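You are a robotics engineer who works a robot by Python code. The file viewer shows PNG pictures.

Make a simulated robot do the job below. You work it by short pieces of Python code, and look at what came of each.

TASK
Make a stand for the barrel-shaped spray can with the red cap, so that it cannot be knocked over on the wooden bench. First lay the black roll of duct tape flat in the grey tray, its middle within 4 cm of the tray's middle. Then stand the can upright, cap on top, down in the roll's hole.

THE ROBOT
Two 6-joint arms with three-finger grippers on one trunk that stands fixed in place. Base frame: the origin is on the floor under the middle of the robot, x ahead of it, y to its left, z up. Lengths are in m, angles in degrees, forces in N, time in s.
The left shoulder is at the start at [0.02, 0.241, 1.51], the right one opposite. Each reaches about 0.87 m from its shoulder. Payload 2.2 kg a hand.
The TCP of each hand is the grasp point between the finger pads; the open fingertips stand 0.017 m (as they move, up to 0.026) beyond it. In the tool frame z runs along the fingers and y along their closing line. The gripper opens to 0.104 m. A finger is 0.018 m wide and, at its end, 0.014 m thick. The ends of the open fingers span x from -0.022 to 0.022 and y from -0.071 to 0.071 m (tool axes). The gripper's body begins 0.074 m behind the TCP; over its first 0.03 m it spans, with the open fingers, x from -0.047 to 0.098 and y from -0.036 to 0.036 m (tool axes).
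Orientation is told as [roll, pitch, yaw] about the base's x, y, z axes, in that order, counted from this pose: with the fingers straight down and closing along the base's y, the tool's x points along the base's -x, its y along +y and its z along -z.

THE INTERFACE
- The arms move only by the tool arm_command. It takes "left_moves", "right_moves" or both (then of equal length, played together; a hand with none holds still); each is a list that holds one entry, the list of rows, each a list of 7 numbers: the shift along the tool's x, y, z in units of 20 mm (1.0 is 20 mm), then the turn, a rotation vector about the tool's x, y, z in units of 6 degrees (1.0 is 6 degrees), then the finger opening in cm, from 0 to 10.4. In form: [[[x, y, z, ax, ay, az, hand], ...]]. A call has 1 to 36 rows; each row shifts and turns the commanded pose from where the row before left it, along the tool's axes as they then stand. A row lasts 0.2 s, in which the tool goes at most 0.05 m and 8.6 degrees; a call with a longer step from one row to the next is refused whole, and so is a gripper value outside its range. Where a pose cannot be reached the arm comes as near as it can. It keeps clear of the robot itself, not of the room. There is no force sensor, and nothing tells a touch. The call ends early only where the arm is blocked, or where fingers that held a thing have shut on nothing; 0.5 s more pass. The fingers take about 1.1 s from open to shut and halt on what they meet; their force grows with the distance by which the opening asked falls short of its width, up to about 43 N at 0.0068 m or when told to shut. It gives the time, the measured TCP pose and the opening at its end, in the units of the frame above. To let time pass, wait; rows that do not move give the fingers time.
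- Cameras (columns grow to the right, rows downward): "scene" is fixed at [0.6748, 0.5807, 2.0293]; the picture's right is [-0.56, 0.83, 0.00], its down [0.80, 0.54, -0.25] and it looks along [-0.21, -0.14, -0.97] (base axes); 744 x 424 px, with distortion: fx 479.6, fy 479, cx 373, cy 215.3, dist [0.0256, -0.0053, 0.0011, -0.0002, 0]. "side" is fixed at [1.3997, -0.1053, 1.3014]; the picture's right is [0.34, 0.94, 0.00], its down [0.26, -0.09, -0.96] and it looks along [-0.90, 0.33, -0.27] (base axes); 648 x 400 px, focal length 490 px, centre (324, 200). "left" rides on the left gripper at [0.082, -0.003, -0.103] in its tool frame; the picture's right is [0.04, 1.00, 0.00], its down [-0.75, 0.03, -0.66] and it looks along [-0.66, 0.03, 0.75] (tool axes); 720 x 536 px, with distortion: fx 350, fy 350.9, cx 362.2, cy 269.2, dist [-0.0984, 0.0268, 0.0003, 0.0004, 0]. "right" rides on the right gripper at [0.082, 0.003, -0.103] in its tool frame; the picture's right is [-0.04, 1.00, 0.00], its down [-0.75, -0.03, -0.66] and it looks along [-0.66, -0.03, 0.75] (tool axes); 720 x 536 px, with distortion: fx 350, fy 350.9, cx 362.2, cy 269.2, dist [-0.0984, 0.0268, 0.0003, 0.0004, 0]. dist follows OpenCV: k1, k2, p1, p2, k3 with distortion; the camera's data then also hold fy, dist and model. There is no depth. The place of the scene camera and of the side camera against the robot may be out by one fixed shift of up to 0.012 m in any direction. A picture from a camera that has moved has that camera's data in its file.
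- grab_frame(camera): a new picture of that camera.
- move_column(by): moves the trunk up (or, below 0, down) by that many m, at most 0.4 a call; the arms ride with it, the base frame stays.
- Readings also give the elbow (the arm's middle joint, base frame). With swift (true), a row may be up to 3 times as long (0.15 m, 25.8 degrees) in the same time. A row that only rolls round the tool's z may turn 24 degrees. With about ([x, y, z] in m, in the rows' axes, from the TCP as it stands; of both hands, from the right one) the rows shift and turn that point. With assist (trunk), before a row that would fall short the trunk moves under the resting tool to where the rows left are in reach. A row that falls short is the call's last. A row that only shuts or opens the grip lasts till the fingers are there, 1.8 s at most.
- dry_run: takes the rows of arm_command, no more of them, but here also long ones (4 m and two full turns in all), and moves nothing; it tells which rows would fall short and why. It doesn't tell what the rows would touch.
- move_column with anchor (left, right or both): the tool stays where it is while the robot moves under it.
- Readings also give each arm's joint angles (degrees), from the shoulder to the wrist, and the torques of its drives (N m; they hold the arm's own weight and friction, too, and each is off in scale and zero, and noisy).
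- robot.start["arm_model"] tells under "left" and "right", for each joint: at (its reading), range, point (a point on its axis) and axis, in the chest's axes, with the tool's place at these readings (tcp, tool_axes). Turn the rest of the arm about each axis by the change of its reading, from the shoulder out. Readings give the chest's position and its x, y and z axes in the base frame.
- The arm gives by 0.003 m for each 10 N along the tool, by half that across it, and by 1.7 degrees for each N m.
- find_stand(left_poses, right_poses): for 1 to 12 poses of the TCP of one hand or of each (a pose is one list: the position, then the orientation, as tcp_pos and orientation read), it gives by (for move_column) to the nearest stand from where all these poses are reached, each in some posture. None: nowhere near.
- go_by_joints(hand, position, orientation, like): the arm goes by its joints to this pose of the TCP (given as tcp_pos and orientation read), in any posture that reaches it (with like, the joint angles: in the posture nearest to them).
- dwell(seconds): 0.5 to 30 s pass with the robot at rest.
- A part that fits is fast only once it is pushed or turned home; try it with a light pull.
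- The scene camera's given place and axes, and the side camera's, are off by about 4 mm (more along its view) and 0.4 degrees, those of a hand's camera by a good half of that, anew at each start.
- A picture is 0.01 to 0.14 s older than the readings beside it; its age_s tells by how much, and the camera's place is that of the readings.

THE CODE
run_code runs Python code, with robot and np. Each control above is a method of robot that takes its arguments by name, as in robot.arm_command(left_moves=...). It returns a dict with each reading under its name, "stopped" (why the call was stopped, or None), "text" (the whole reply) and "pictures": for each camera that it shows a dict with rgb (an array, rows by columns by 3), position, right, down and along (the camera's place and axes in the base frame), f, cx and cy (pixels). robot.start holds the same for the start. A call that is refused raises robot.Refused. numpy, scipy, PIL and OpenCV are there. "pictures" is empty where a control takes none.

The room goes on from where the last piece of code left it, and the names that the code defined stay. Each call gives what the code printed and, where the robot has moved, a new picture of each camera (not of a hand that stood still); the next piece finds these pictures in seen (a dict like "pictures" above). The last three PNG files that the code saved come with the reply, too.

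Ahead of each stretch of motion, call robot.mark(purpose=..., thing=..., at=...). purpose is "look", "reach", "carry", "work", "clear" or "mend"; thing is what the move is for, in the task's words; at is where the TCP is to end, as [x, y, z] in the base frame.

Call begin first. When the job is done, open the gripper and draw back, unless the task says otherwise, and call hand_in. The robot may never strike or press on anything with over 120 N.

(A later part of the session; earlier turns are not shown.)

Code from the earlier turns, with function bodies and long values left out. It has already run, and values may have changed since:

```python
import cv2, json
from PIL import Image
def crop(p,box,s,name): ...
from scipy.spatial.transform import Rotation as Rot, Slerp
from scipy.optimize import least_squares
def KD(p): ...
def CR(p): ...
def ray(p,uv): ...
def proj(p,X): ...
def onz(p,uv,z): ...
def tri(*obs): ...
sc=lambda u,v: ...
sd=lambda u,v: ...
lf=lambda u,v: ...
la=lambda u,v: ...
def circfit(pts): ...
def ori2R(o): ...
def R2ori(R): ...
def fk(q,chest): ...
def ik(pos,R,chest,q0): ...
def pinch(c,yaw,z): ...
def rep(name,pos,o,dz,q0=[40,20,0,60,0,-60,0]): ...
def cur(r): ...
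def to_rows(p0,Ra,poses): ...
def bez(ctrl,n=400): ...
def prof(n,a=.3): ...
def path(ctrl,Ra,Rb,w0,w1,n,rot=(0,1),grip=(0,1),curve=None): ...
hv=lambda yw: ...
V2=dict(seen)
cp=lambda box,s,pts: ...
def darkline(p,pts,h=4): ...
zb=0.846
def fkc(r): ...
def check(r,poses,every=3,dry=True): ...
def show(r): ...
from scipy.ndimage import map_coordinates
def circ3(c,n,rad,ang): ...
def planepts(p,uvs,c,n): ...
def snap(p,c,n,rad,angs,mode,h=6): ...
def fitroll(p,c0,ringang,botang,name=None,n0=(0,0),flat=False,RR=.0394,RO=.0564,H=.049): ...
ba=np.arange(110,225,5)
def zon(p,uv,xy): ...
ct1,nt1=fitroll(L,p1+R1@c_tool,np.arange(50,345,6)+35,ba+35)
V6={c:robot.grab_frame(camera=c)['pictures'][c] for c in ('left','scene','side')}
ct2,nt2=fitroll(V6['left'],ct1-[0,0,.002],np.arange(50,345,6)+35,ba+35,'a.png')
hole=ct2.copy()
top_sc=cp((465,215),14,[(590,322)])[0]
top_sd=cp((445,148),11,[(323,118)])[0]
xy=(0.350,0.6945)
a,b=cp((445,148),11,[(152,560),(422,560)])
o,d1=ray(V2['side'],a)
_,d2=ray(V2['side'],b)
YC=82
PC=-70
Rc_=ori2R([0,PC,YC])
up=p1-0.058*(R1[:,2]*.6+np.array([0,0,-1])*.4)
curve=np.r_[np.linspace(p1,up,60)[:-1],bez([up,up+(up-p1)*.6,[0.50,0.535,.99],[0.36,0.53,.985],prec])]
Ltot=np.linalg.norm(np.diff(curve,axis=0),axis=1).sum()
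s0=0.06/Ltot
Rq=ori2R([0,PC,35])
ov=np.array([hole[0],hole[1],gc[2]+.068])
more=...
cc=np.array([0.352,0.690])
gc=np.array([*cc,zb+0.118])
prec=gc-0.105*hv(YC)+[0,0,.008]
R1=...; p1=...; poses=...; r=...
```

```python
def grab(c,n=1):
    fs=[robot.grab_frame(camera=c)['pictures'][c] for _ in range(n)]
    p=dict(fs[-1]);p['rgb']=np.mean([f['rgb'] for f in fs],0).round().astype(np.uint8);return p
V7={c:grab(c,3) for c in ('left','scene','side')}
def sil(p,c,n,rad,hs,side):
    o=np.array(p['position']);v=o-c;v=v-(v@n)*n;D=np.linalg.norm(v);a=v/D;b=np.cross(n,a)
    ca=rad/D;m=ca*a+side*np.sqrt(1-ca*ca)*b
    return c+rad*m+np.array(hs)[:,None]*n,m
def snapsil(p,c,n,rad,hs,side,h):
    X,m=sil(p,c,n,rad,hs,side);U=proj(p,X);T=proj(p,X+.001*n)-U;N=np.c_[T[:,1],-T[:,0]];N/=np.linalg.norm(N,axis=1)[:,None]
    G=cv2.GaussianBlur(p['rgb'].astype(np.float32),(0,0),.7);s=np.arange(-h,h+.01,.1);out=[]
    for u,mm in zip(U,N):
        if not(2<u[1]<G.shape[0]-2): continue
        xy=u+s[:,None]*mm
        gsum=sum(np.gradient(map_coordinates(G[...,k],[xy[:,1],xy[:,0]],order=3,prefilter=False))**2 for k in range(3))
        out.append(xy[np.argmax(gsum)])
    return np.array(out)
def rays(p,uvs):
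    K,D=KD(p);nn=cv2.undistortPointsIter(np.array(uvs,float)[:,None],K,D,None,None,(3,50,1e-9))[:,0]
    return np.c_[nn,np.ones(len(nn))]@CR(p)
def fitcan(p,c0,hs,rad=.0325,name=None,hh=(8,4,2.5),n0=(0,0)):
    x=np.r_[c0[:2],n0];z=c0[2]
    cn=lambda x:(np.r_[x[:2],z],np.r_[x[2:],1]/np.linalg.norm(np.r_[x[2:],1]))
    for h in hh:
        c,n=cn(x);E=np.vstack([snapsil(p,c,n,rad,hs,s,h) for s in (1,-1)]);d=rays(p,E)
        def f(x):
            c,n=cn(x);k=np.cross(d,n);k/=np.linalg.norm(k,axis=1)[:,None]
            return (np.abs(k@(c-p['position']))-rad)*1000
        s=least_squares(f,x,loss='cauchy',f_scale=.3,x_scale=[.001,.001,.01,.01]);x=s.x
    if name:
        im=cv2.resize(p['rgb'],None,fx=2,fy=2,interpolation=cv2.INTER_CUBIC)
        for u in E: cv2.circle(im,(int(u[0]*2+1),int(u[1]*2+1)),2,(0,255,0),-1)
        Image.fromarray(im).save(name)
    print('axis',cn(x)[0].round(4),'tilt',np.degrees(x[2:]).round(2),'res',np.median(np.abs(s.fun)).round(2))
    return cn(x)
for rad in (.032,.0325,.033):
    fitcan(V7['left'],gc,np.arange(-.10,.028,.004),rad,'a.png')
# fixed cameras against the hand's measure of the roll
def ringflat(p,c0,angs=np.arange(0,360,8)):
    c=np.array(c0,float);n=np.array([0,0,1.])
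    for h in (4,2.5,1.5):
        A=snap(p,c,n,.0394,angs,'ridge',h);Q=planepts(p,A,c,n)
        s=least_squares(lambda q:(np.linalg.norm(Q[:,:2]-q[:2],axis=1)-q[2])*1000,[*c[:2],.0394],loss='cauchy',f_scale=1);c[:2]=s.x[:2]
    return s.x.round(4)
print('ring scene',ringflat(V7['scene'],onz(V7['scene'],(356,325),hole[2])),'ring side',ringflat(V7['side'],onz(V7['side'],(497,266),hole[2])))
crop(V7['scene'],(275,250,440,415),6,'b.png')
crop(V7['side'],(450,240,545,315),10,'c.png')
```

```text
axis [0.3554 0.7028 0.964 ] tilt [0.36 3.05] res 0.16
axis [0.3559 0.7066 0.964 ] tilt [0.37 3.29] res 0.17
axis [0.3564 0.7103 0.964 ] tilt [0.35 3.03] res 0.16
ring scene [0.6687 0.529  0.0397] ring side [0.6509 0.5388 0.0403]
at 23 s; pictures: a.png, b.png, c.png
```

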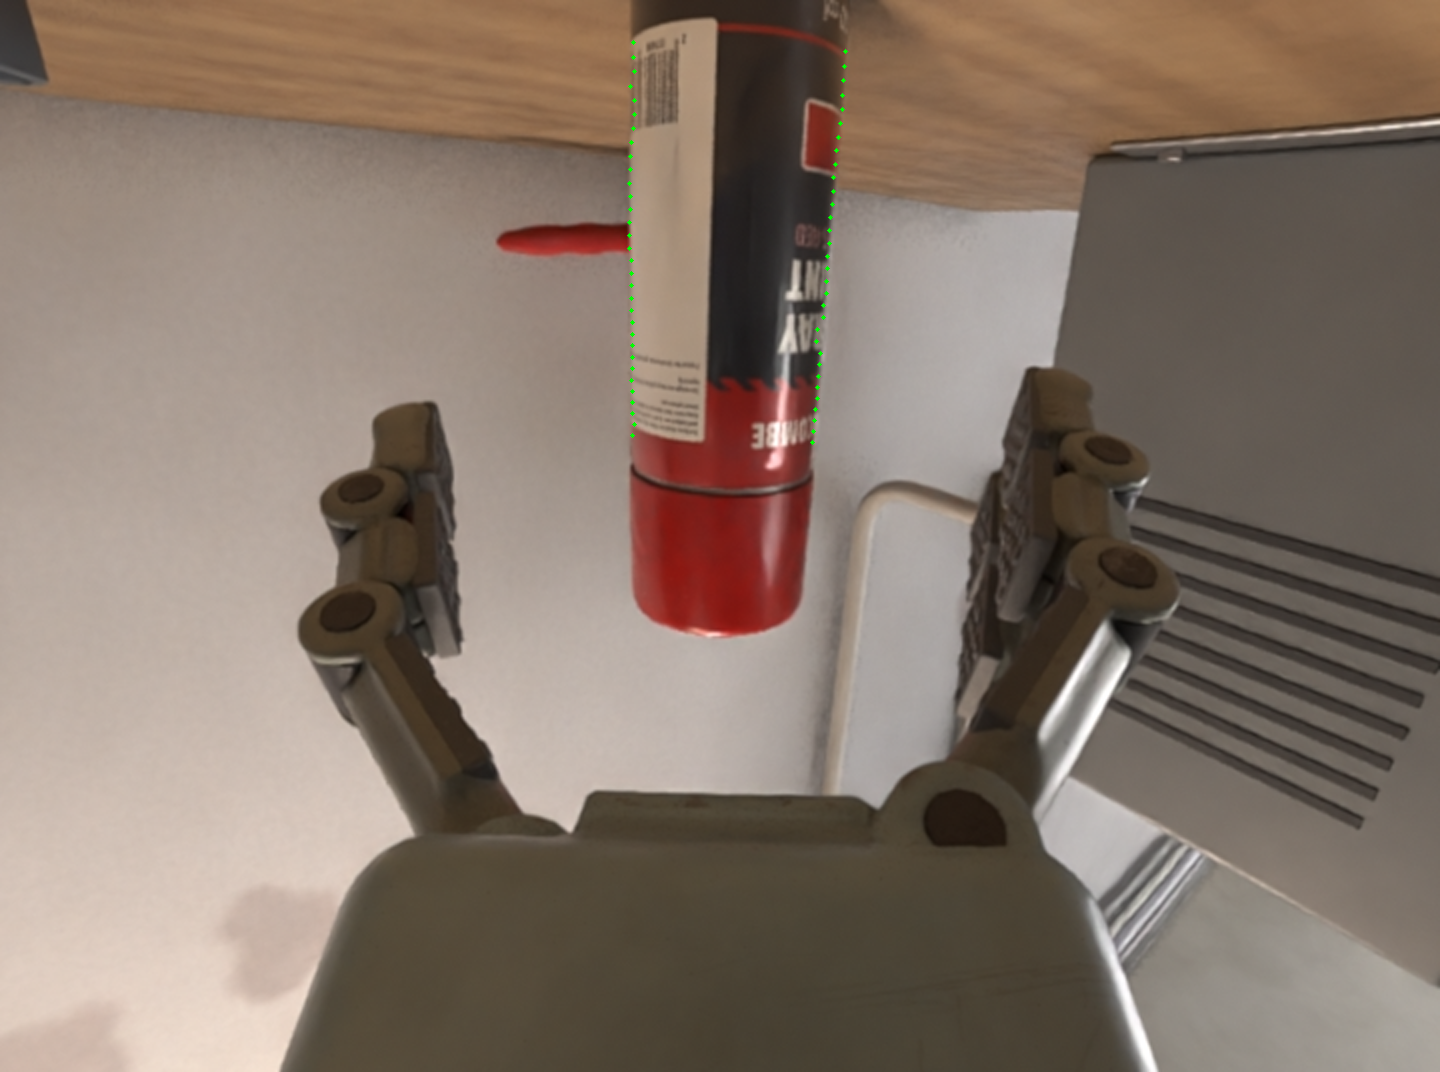

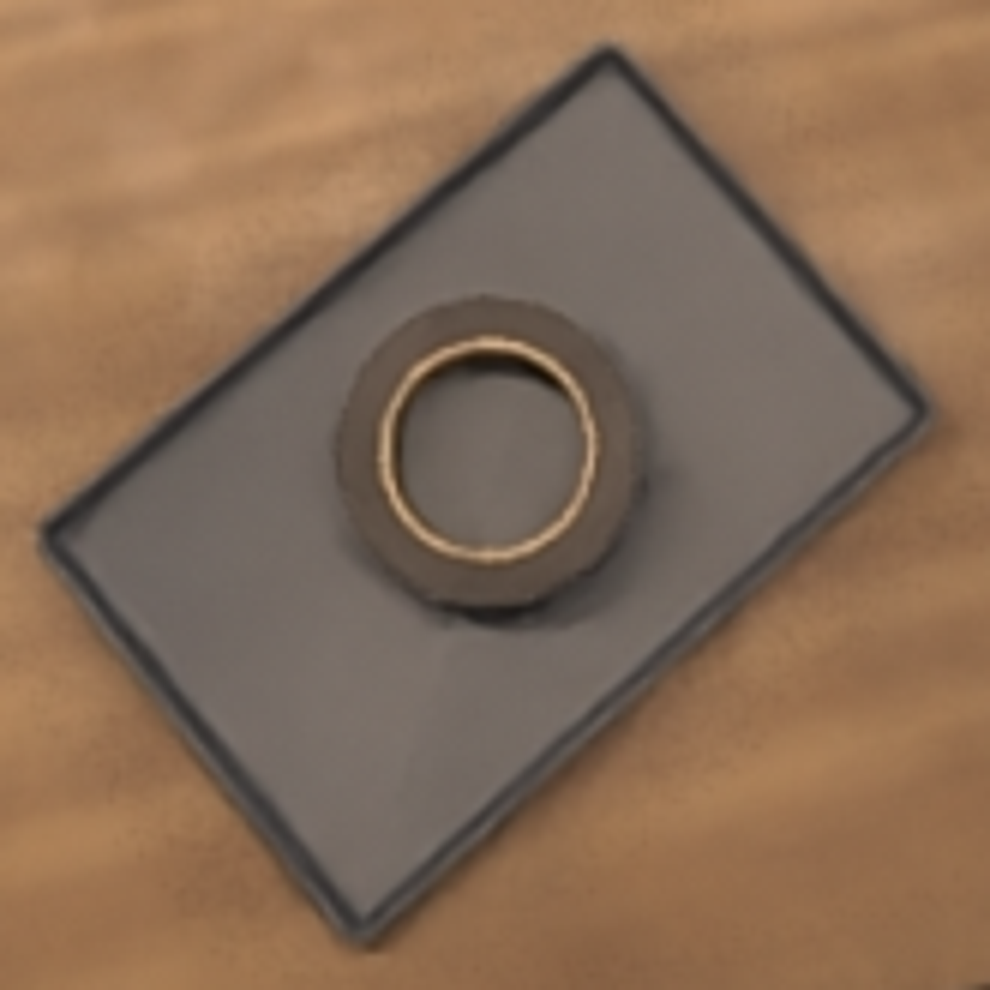

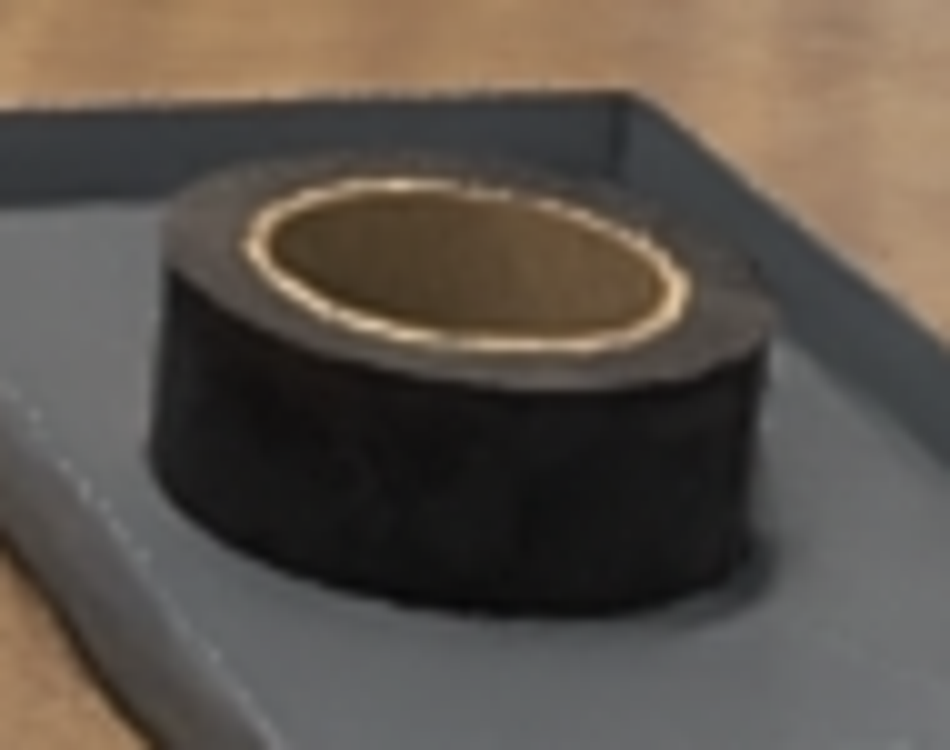

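```python
print('scene top corrected',onz(V6['scene'],top_sc,1.048)+[.0066,-.0063,0])
cc=np.array([0.3537,0.690]);gc=np.array([*cc,zb+0.118])
p1,R1=cur(r)
cmd=prec.copy()   # last commanded place
poses=path([p1,gc],R1,Rc_,10.4,10.4,7)
rows=check(r,poses,3)
robot.mark(purpose='reach',thing='spray can with the red cap',at=[float(x) for x in gc])
r=robot.arm_command(left_moves=[rows]);show(r)
V8={c:grab(c,3) for c in ('left','scene','side')}
for rad in (.031,.032):
    fitcan(V8['left'],gc,np.arange(-.07,.028,.003),rad,'a.png')
crop(V8['scene'],(430,175,550,285),8,'b.png')
crop(V8['side'],(380,130,510,240),8,'c.png')
```

```text
scene top corrected [0.35508782 0.69051866 1.048     ]
max step 19.4 mm 0.1 deg
0 [0.342 0.592 0.971] [ -0. -70.  82.] 10.4 [ -10.   41.    0.  116.  -30. -101.   85.] 0.0 elb [0.004 0.468 1.021]
3 [0.348 0.647 0.967] [ -0. -70.  82.] 10.4 [-11.  51.   0. 109. -21. -96.  93.] 0.0 elb [0.008 0.507 1.062]
6 [0.354 0.69  0.964] [ -0. -70.  82.] 10.4 [-11.  56.   0. 102. -16. -90.  96.] 0.0 elb [0.013 0.525 1.085]
every row is in reach
None 24.5 [0.3514, 0.6887, 0.9654] [-0.1, -70.2, 82.3] 0.1039 [6.89, 14.76, -0.29, 4.62, -1.44, -0.33, 0.07] [0.0064, -0.0002, 1.2799]
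axis [0.3537 0.6959 0.964 ] tilt [0.05 2.53] res 0.21
axis [0.3541 0.7003 0.964 ] tilt [-0.09  2.91] res 0.21
at 24 s; pictures: scene, left, side, a.png, b.png, c.png
```

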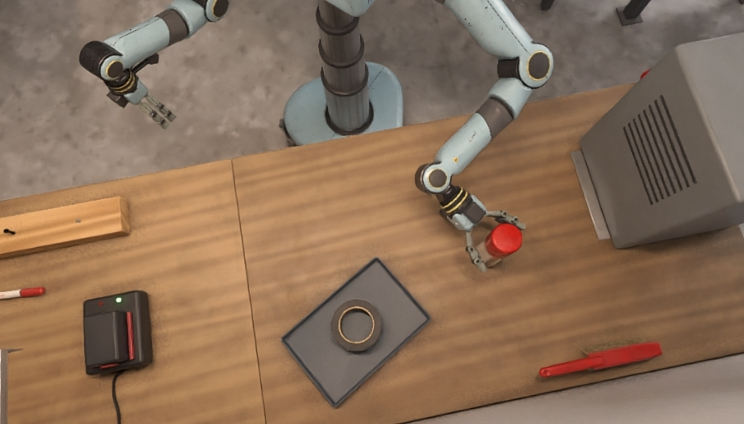

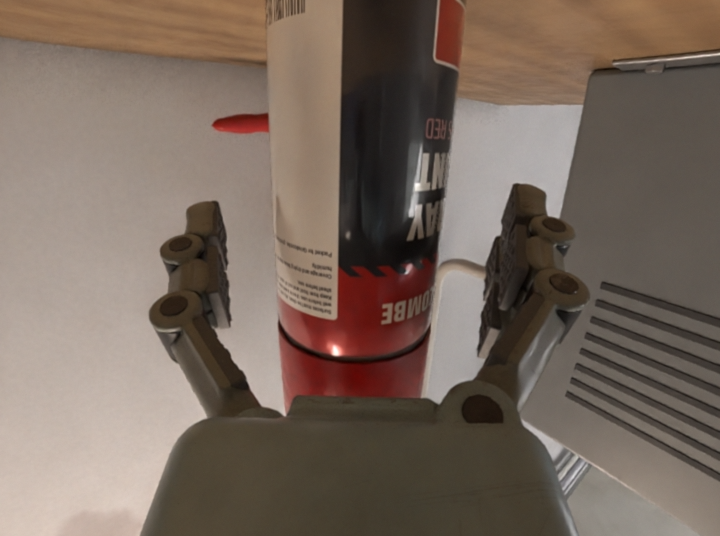

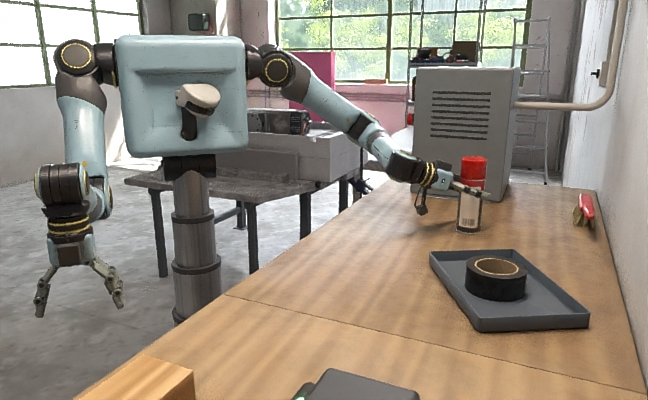

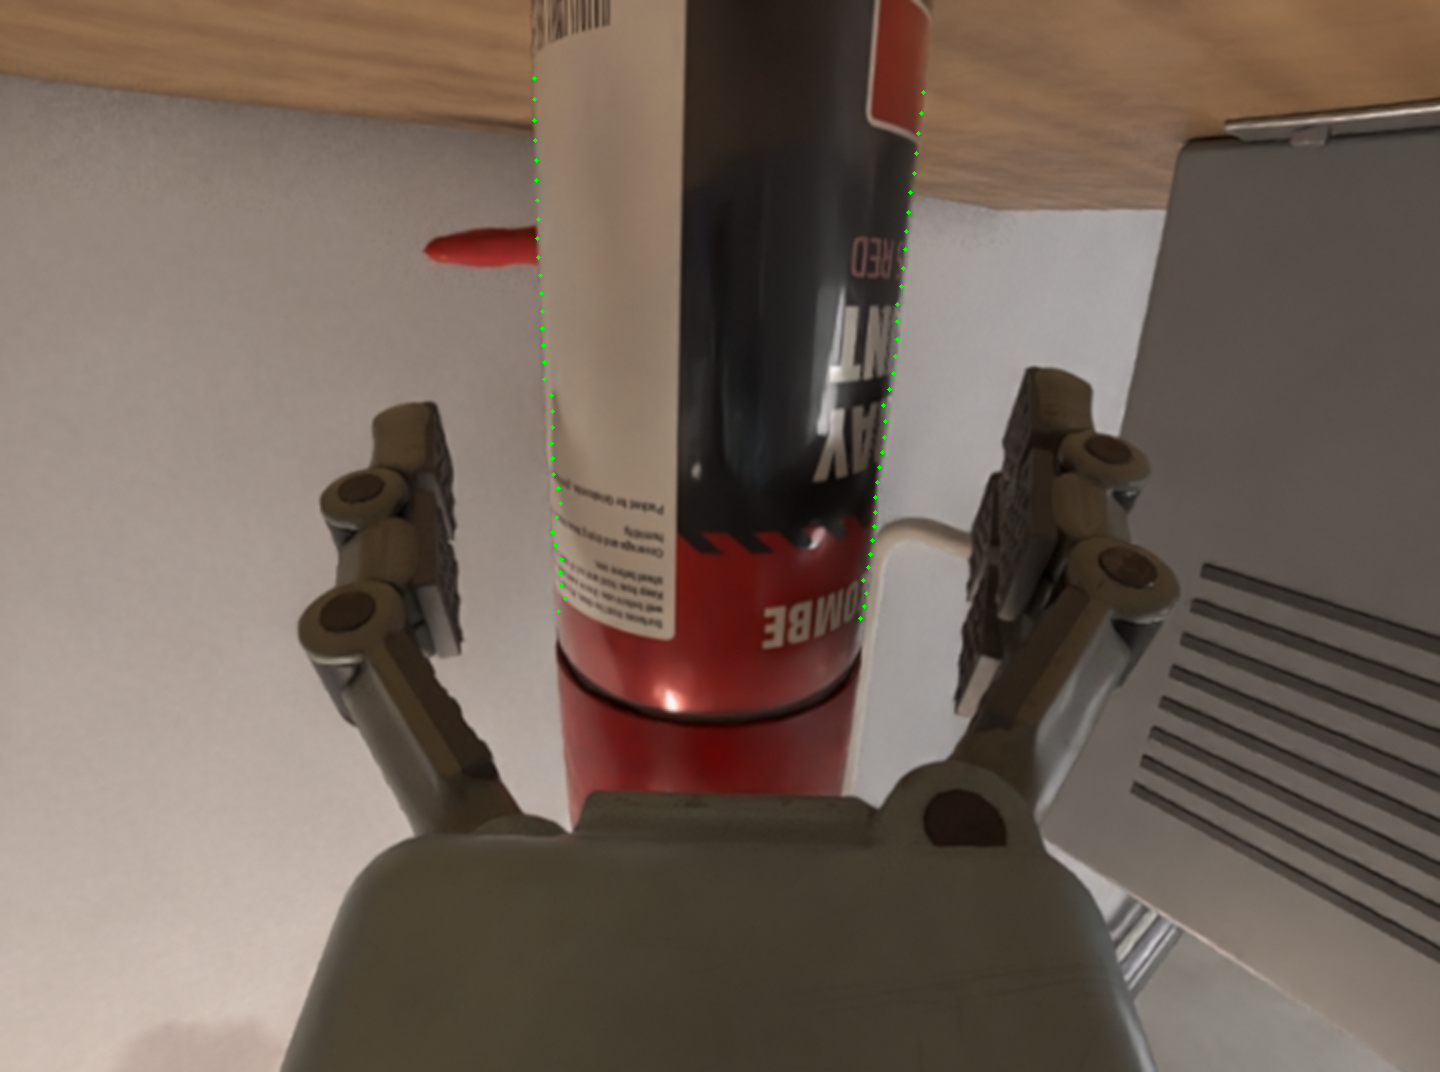

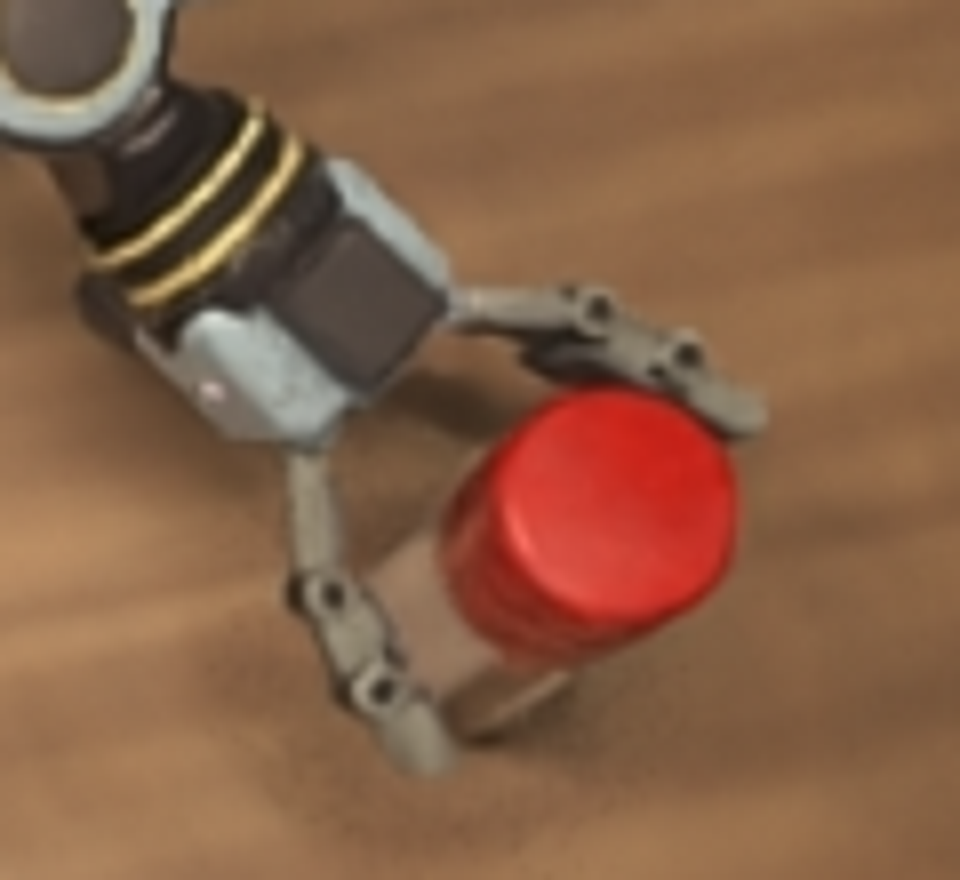

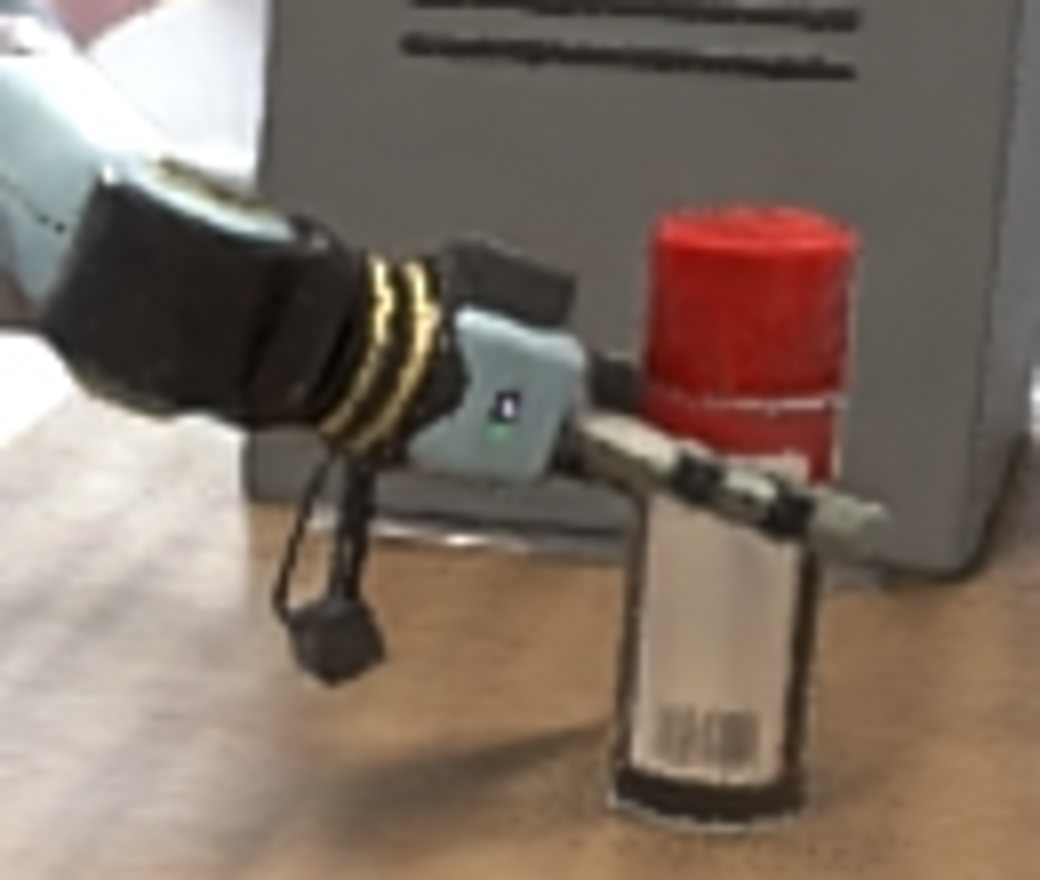

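```python
r8=r
r=robot.arm_command(left_moves=[[[0,0,0,0,0,0,0.0]]]);show(r)
V9={c:grab(c,3) for c in ('left','scene','side')}
c8,n8=fitcan(V8['left'],gc,np.arange(-.07,.0,.002),.0305)
c9,n9=fitcan(V9['left'],gc,np.arange(-.075,-.035,.002),.0305,'a.png',hh=(12,5,2.5))
crop(V9['scene'],(430,175,550,285),8,'b.png')
crop(V9['side'],(380,130,510,240),8,'c.png')
```

```text
None 25.7 [0.3514, 0.6887, 0.9649] [0.4, -70.2, 81.8] 0.0663 [7.54, 15.87, -0.24, 4.64, -1.94, -0.31, 0.06] [0.0064, -0.0001, 1.2799]
axis [0.3535 0.6941 0.964 ] tilt [0.06 2.85] res 0.15
axis [0.3523 0.6934 0.964 ] tilt [0.6 2.6] res 0.11
at 26 s; pictures: scene, left, side, a.png, b.png, c.png
```

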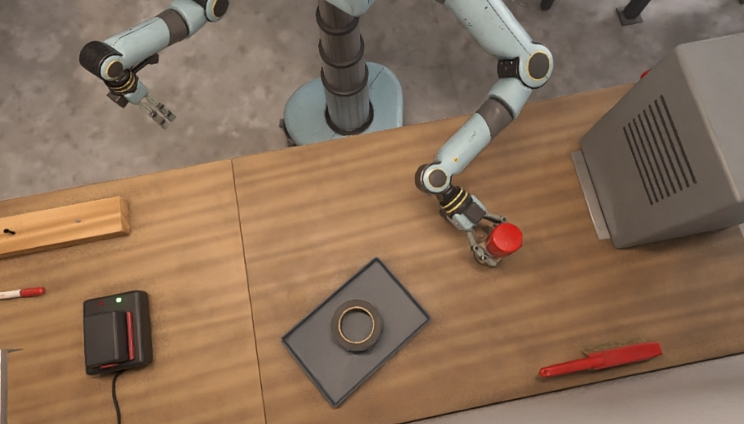

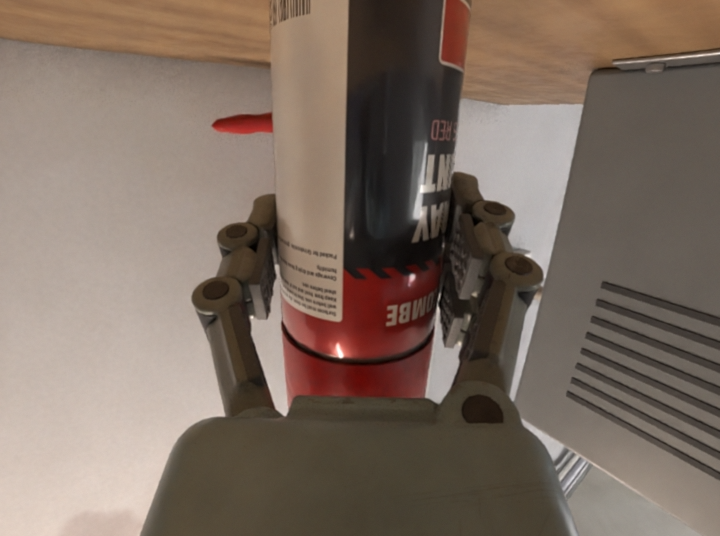

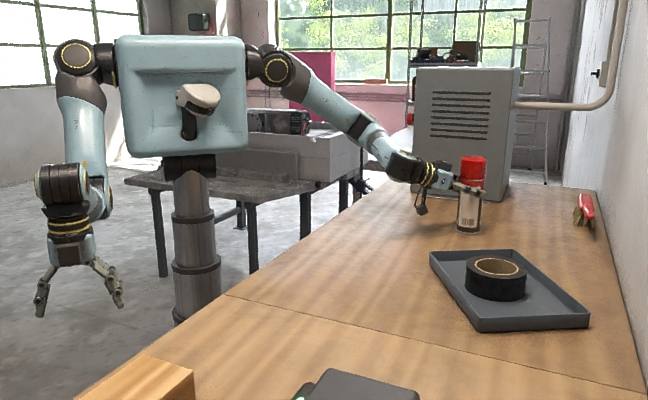

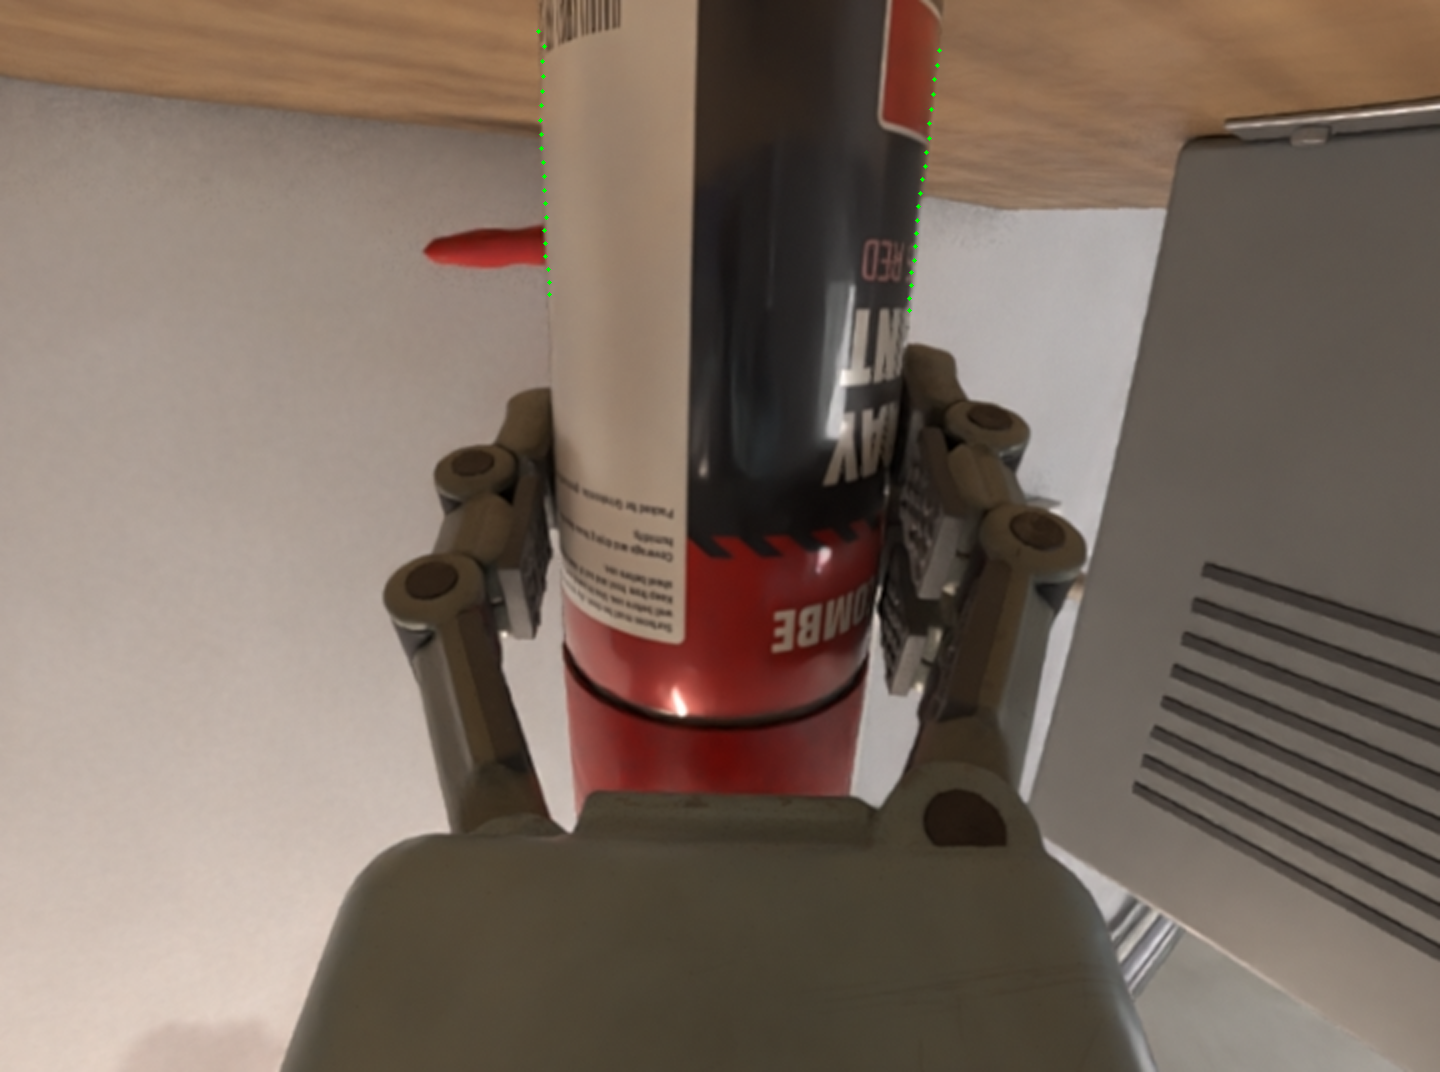

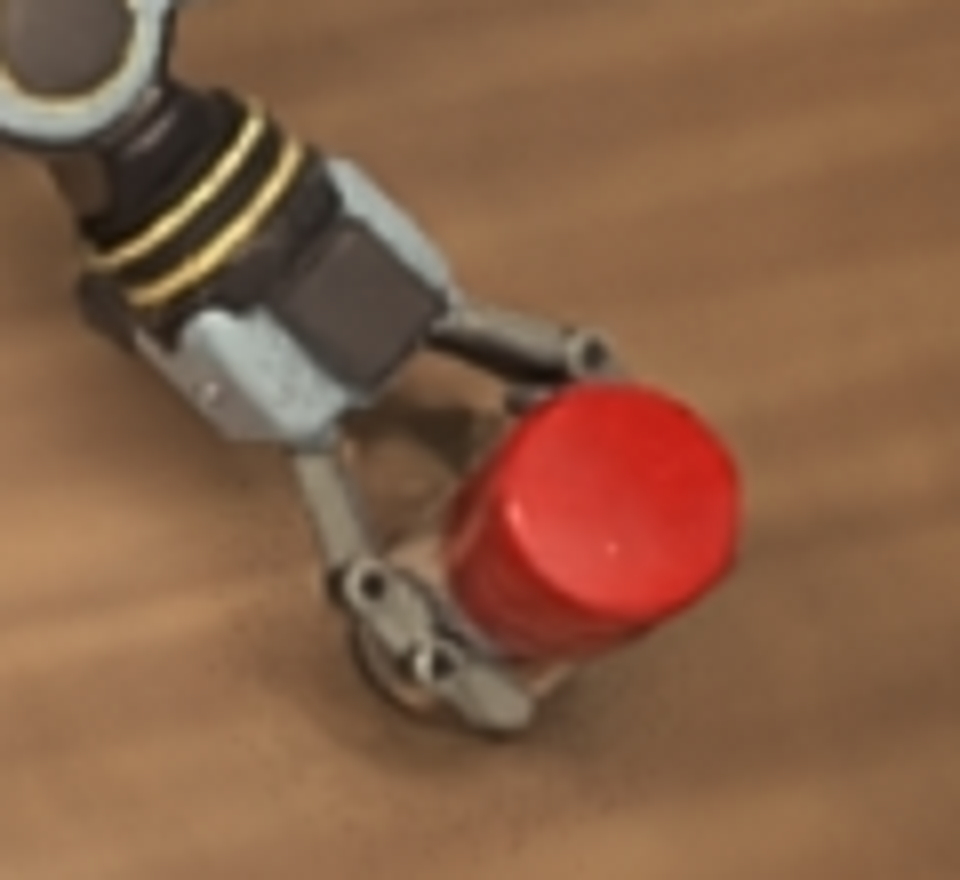

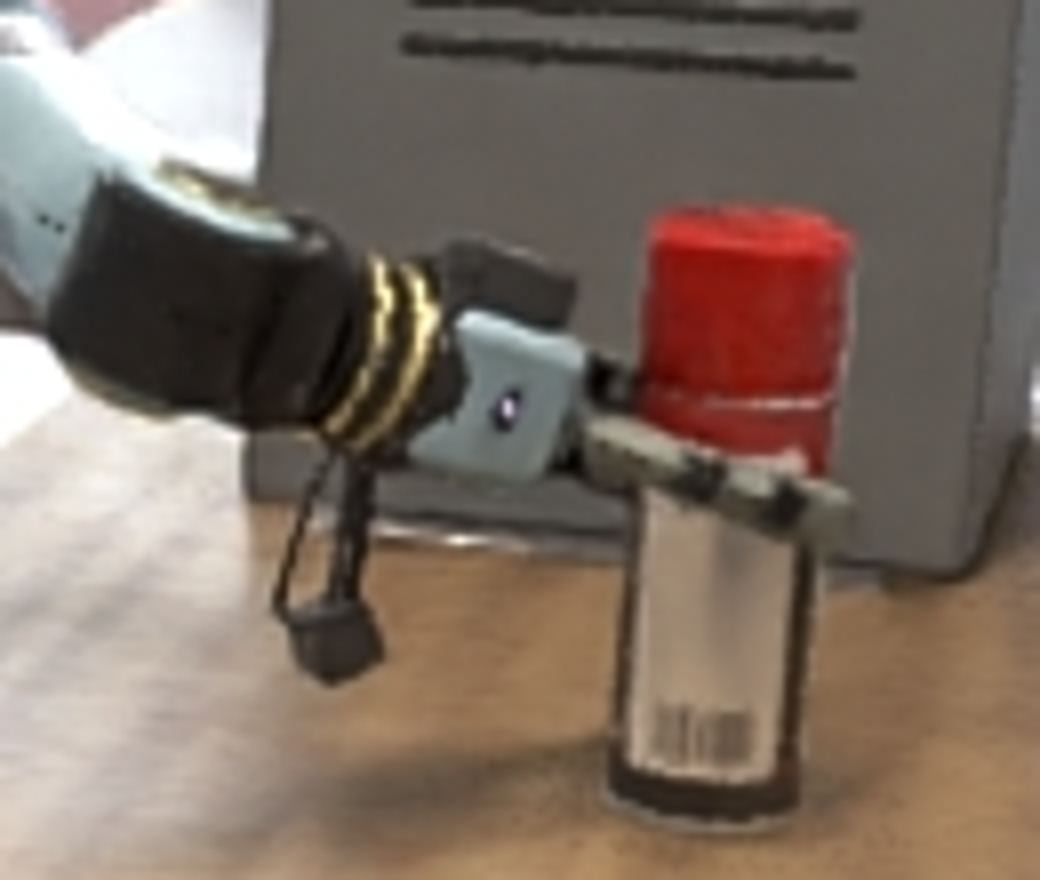

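```python
pg,Rgm=cur(r);r9=r
b_tool=Rgm.T@(np.array([0.3515,0.6895,0.8456])-pg);a_tool=Rgm.T@np.array([0.007,-0.002,1.])
Rq=Rot.from_euler('z',45-82,degrees=True).as_matrix()@Rgm
a=Rq@a_tool;Rq=Rot.from_rotvec(np.cross(a,[0,0,1])).as_matrix()@Rq
ov=hole+[0,0,.015]-Rq@b_tool;print(ov,R2ori(Rq))
poses=path([pg,pg+[0,0,.09],pg+[.04,-.02,.085],ov+[-.04,0.02,.028],ov],Rgm,Rq,0,0,18,rot=(.12,.95))
rows=check(r,poses,2)
robot.mark(purpose='carry',thing='spray can with the red cap',at=[float(ov[0]),float(ov[1]),0.968])
r=robot.arm_command(left_moves=[rows]);show(r)
V10={c:grab(c,3) for c in ('left','scene','side')}
crop(V10['scene'],(305,260,415,370),8,'b.png')
crop(V10['side'],(430,120,560,310),6,'c.png')
```

```text
[0.67420482 0.52285207 1.03177651] [ -0.81668119 -70.13965567  45.94453986]
max step 29.3 mm 3.2 deg
0 [0.351 0.689 0.969] [  0. -70.  82.] 0.0 [-12.  57.   0. 104. -15. -91.  96.] 0.0 elb [0.012 0.528 1.09 ]
2 [0.356 0.686 1.   ] [  0. -70.  82.] 0.0 [-12.  62.   0. 107. -10. -95.  97.] 0.0 elb [0.018 0.544 1.115]
4 [0.39  0.669 1.034] [  0. -70.  78.] 0.0 [ -5.  60.   0. 109. -11. -95.  88.] 0.0 elb [0.037 0.537 1.104]
6 [0.441 0.643 1.046] [  0. -70.  71.] 0.0 [  5.  49.   0. 107. -18. -90.  75.] 0.0 elb [0.069 0.502 1.058]
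8 [0.493 0.616 1.049] [ -0. -70.  65.] 0.0 [ 13.  40.   0. 103. -23. -83.  65.] 0.0 elb [0.106 0.463 1.028]
10 [0.545 0.589 1.05 ] [ -0. -70.  59.] 0.0 [ 19.  33.   0.  98. -26. -76.  57.] 0.0 elb [0.143 0.426 1.014]
12 [0.597 0.562 1.047] [ -1. -70.  53.] 0.0 [ 25.  27.   0.  92. -27. -68.  52.] 0.0 elb [0.177 0.394 1.01 ]
14 [0.644 0.538 1.042] [ -1. -70.  48.] 0.0 [ 30.  22.   0.  84. -28. -61.  48.] 0.0 elb [0.205 0.37  1.015]
16 [0.671 0.525 1.034] [ -1. -70.  46.] 0.0 [ 34.  19.   0.  78. -30. -57.  47.] 0.0 elb [0.225 0.352 1.021]
17 [0.674 0.523 1.032] [ -1. -70.  46.] 0.0 [ 34.  18.   0.  77. -31. -56.  48.] 0.0 elb [0.227 0.349 1.022]
every row is in reach
None 29.8 [0.6748, 0.5252, 1.0324] [-1.4, -69.9, 46.4] 0.0663 [22.26, 7.79, -0.15, 10.97, -1.38, 1.59, 0.01] [0.0069, 0.0, 1.2799]
at 30 s; pictures: scene, left, side, b.png, c.png
```

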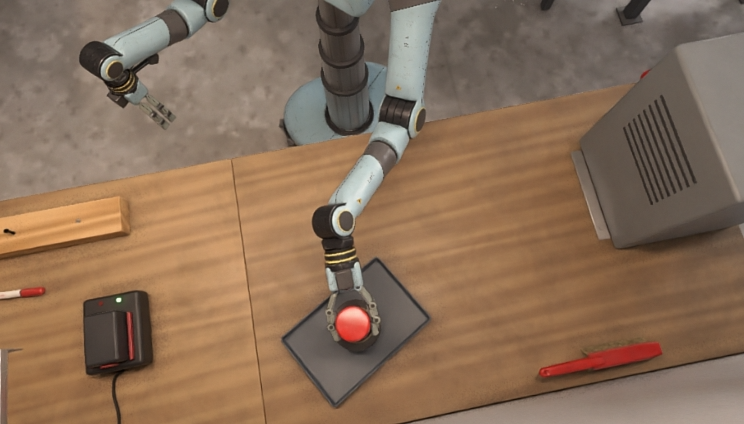

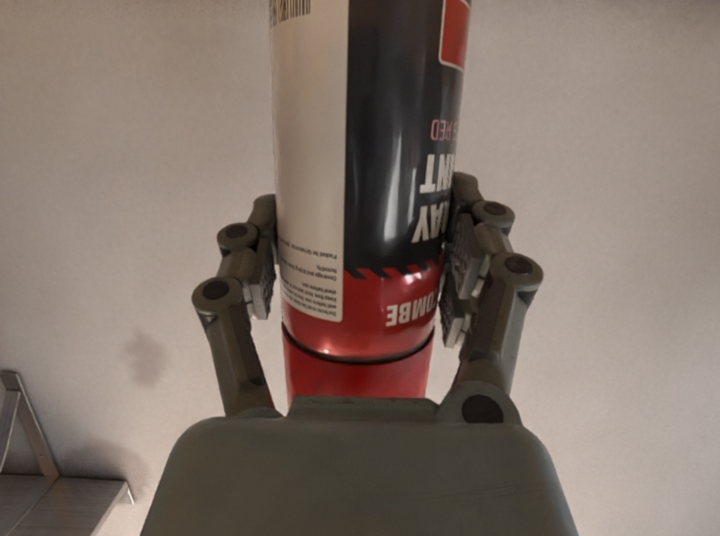

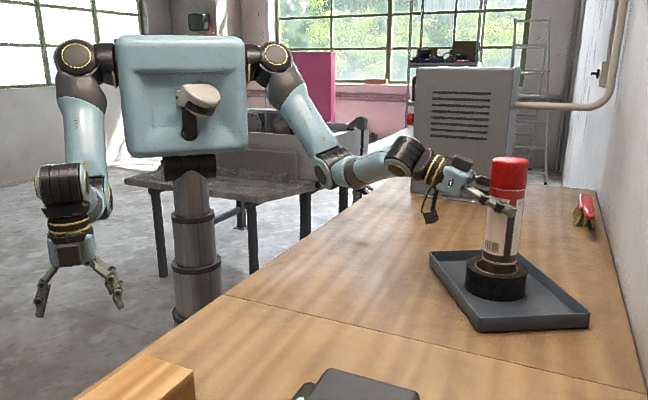

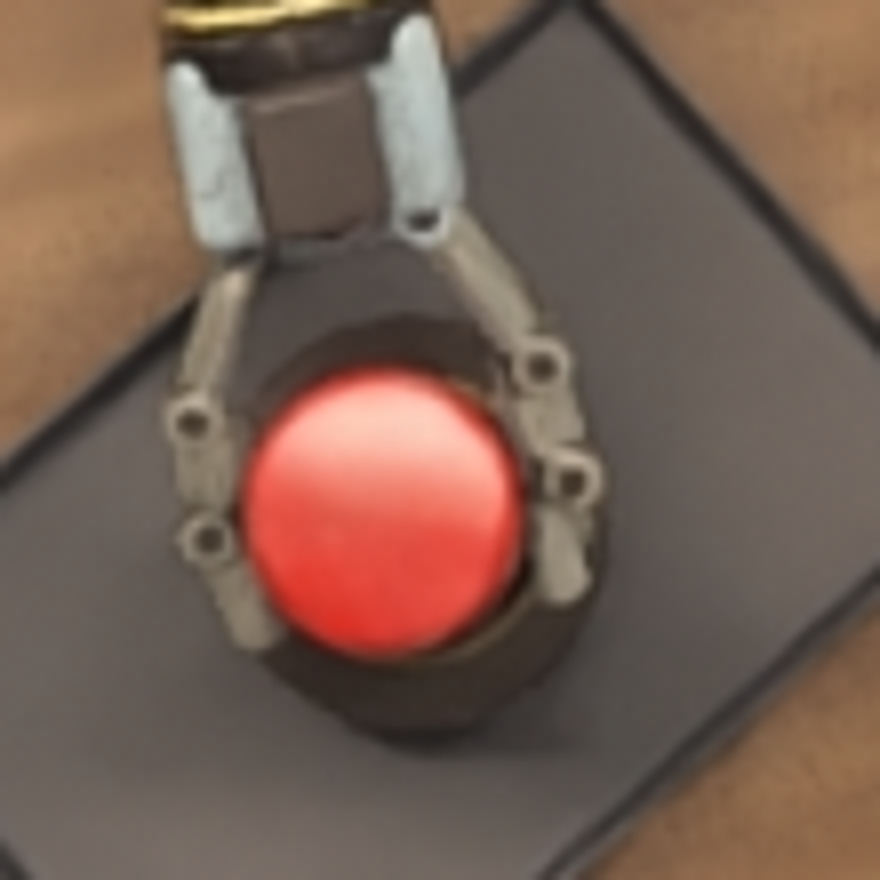

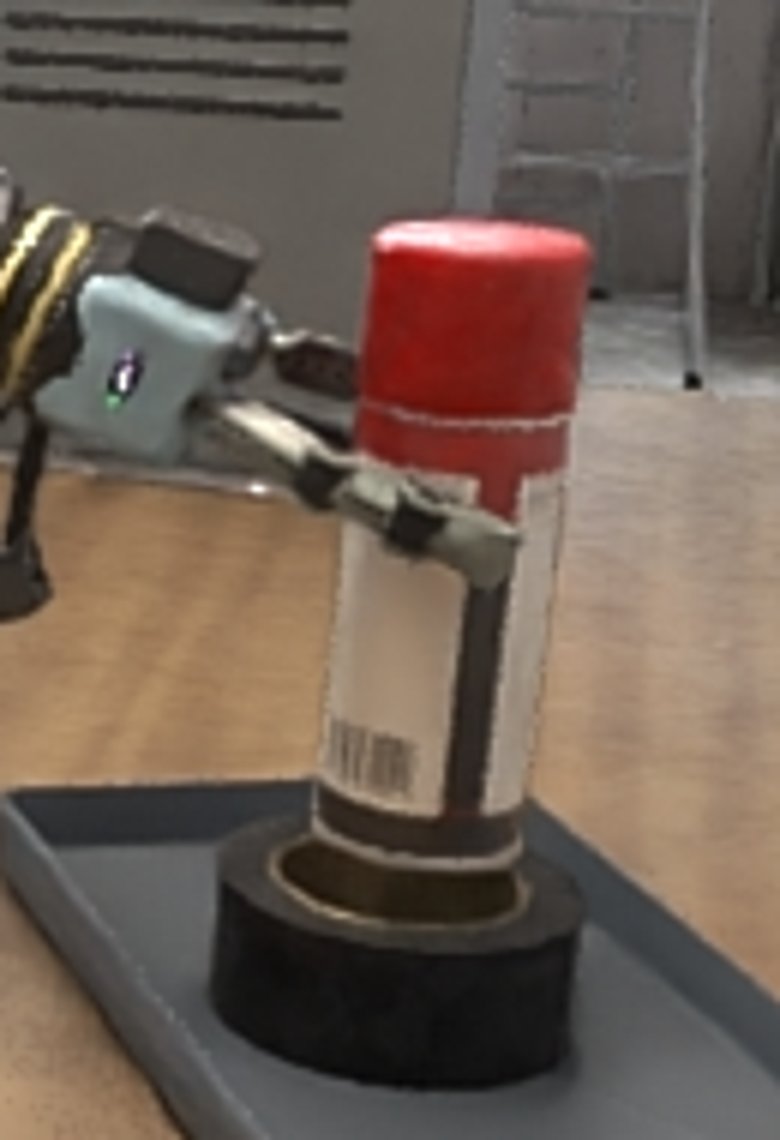

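```python
def capcentre(p,z):
    I=p['rgb'].astype(np.float32);red=cv2.GaussianBlur(I[...,0],(0,0),.6)
    m=(I[290:360,320:390,0]>170)&(I[290:360,320:390,0]-I[290:360,320:390,1]>45);ys,xs=np.nonzero(m);c=np.array([xs.mean()+320,ys.mean()+290])
    pts=[]
    for a in np.radians(np.arange(0,360,6)):
        s=np.arange(13,21,.1);xy=c+s[:,None]*[np.cos(a),np.sin(a)]
        pts.append(xy[np.argmin(np.gradient(map_coordinates(red,[xy[:,1],xy[:,0]],order=3,prefilter=False)))])
    Q=planepts(p,pts,np.array([0,0,z]),np.array([0,0,1.]))
    return least_squares(lambda q:(np.linalg.norm(Q[:,:2]-q[:2],axis=1)-q[2])*1000,[*Q[:,:2].mean(0),.033],loss='cauchy').x
hs=np.array([0.6687,0.529]);hd=np.array([0.6509,0.5388])
def report(V,r):
    p1,R1=cur(r);b=p1+R1@b_tool;print('kinematic bottom - hole',((b-hole)*1000).round(1),'tilt',np.degrees((R1@a_tool)[:2]).round(2))
    q=capcentre(V['scene'],b[2]+.2);print('cap - hole (scene) mm',((q[:2]-hs)*1000).round(1),'r',q[2].round(4))
    o=V['side']['position'];u=(hd-o[:2])/np.linalg.norm(hd-o[:2]);lat=np.array([u[1],-u[0]]);D=(np.array([.6687,.526])-o[:2])@u
    c=np.r_[o[:2]+u*D+lat*((b-hole)[:2]@lat),b[2]+.008]
    for hh in ([.006,.009,.012],[.02,.03,.04],[.135,.14,.145],[.165,.175,.185]):
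        e=[]
        for s in (1,-1):
            E=snapsil(V['side'],c,np.array([0,0,1.]),.032,hh,s,2.5);d=rays(V['side'],E);e.append(np.median((d[:,:2]@lat)/(d[:,:2]@u)*D))
        print(hh,'side offset mm',round(np.mean(e)*1000,1),'dia',round(abs(e[0]-e[1])*1000,1))
    print('lat dir',lat.round(3))
report(V10,r)
print('ring now side',ringflat(V10['side'],np.r_[hd,hole[2]],np.arange(-130,50,8)))
crop(V10['side'],(455,230,540,305),12,'c.png')
```

```text
kinematic bottom - hole [ 0.5  1.7 15.6] tilt [0.02 0.31]
cap - hole (scene) mm [4.  3.7] r 0.0312
[0.006, 0.009, 0.012] side offset mm 3.6 dia 60.0
[0.02, 0.03, 0.04] side offset mm 3.9 dia 63.2
[0.135, 0.14, 0.145] side offset mm 4.9 dia 63.9
[0.165, 0.175, 0.185] side offset mm 5.8 dia 63.3
lat dir [0.652 0.758]
ring now side [0.6522 0.5379 0.0404]
at 30 s; pictures: c.png
```

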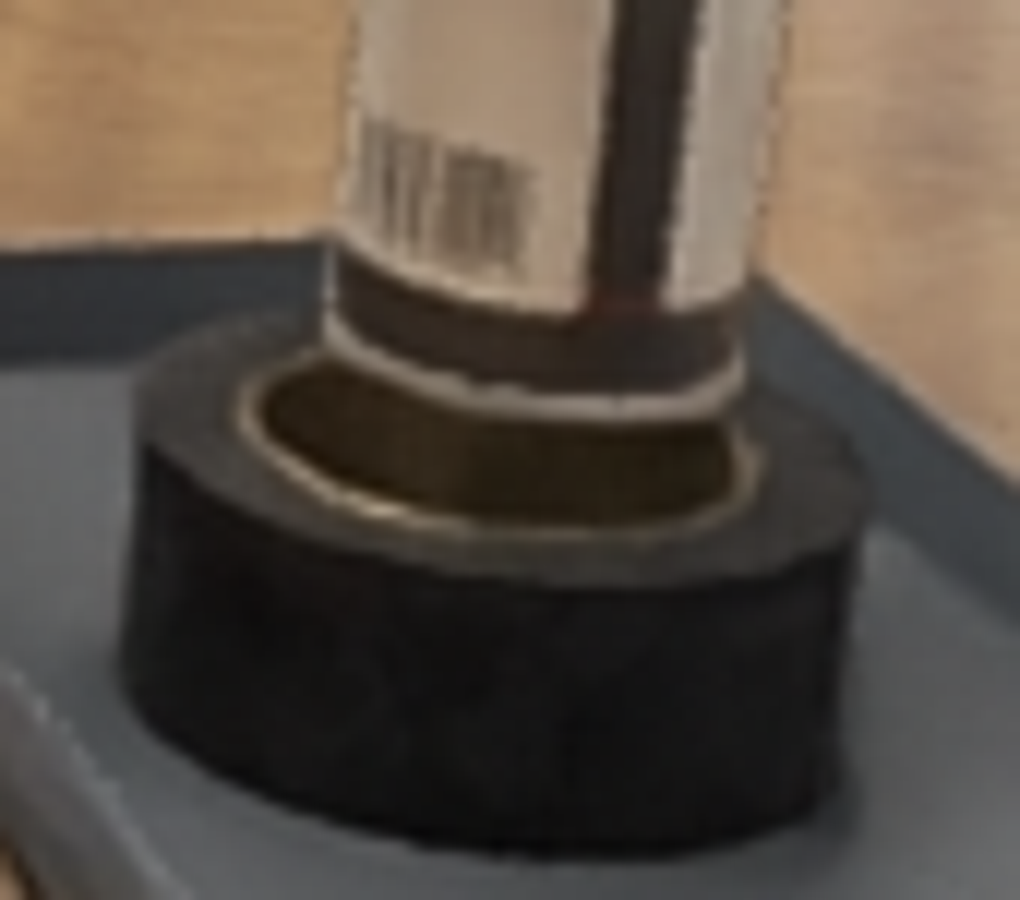

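```python
p1,R1=cur(r);lat=np.array([.652,.758,0])
poses=path([p1,p1-0.0037*lat+[0,0,-.011]],R1,R1,0,0,3)
r=robot.arm_command(left_moves=[to_rows(p1,R1,poses)]);show(r)
V11={c:grab(c,3) for c in ('left','scene','side')}
report(V11,r)
crop(V11['side'],(455,230,540,305),12,'c.png')
```

```text
None 30.6 [0.6724, 0.5221, 1.0216] [-1.3, -69.9, 46.4] 0.0663 [22.46, 7.04, -0.23, 10.95, -1.5, 1.71, 0.1] [0.0078, 0.0007, 1.2801]
kinematic bottom - hole [-1.9 -1.4  4.8] tilt [0.05 0.29]
cap - hole (scene) mm [1.2 2.4] r 0.031
[0.006, 0.009, 0.012] side offset mm -1.6 dia 58.4
[0.02, 0.03, 0.04] side offset mm 0.5 dia 63.9
[0.135, 0.14, 0.145] side offset mm 1.7 dia 63.9
[0.165, 0.175, 0.185] side offset mm 2.2 dia 63.8
lat dir [0.652 0.758]
at 31 s; pictures: scene, left, side, c.png
```

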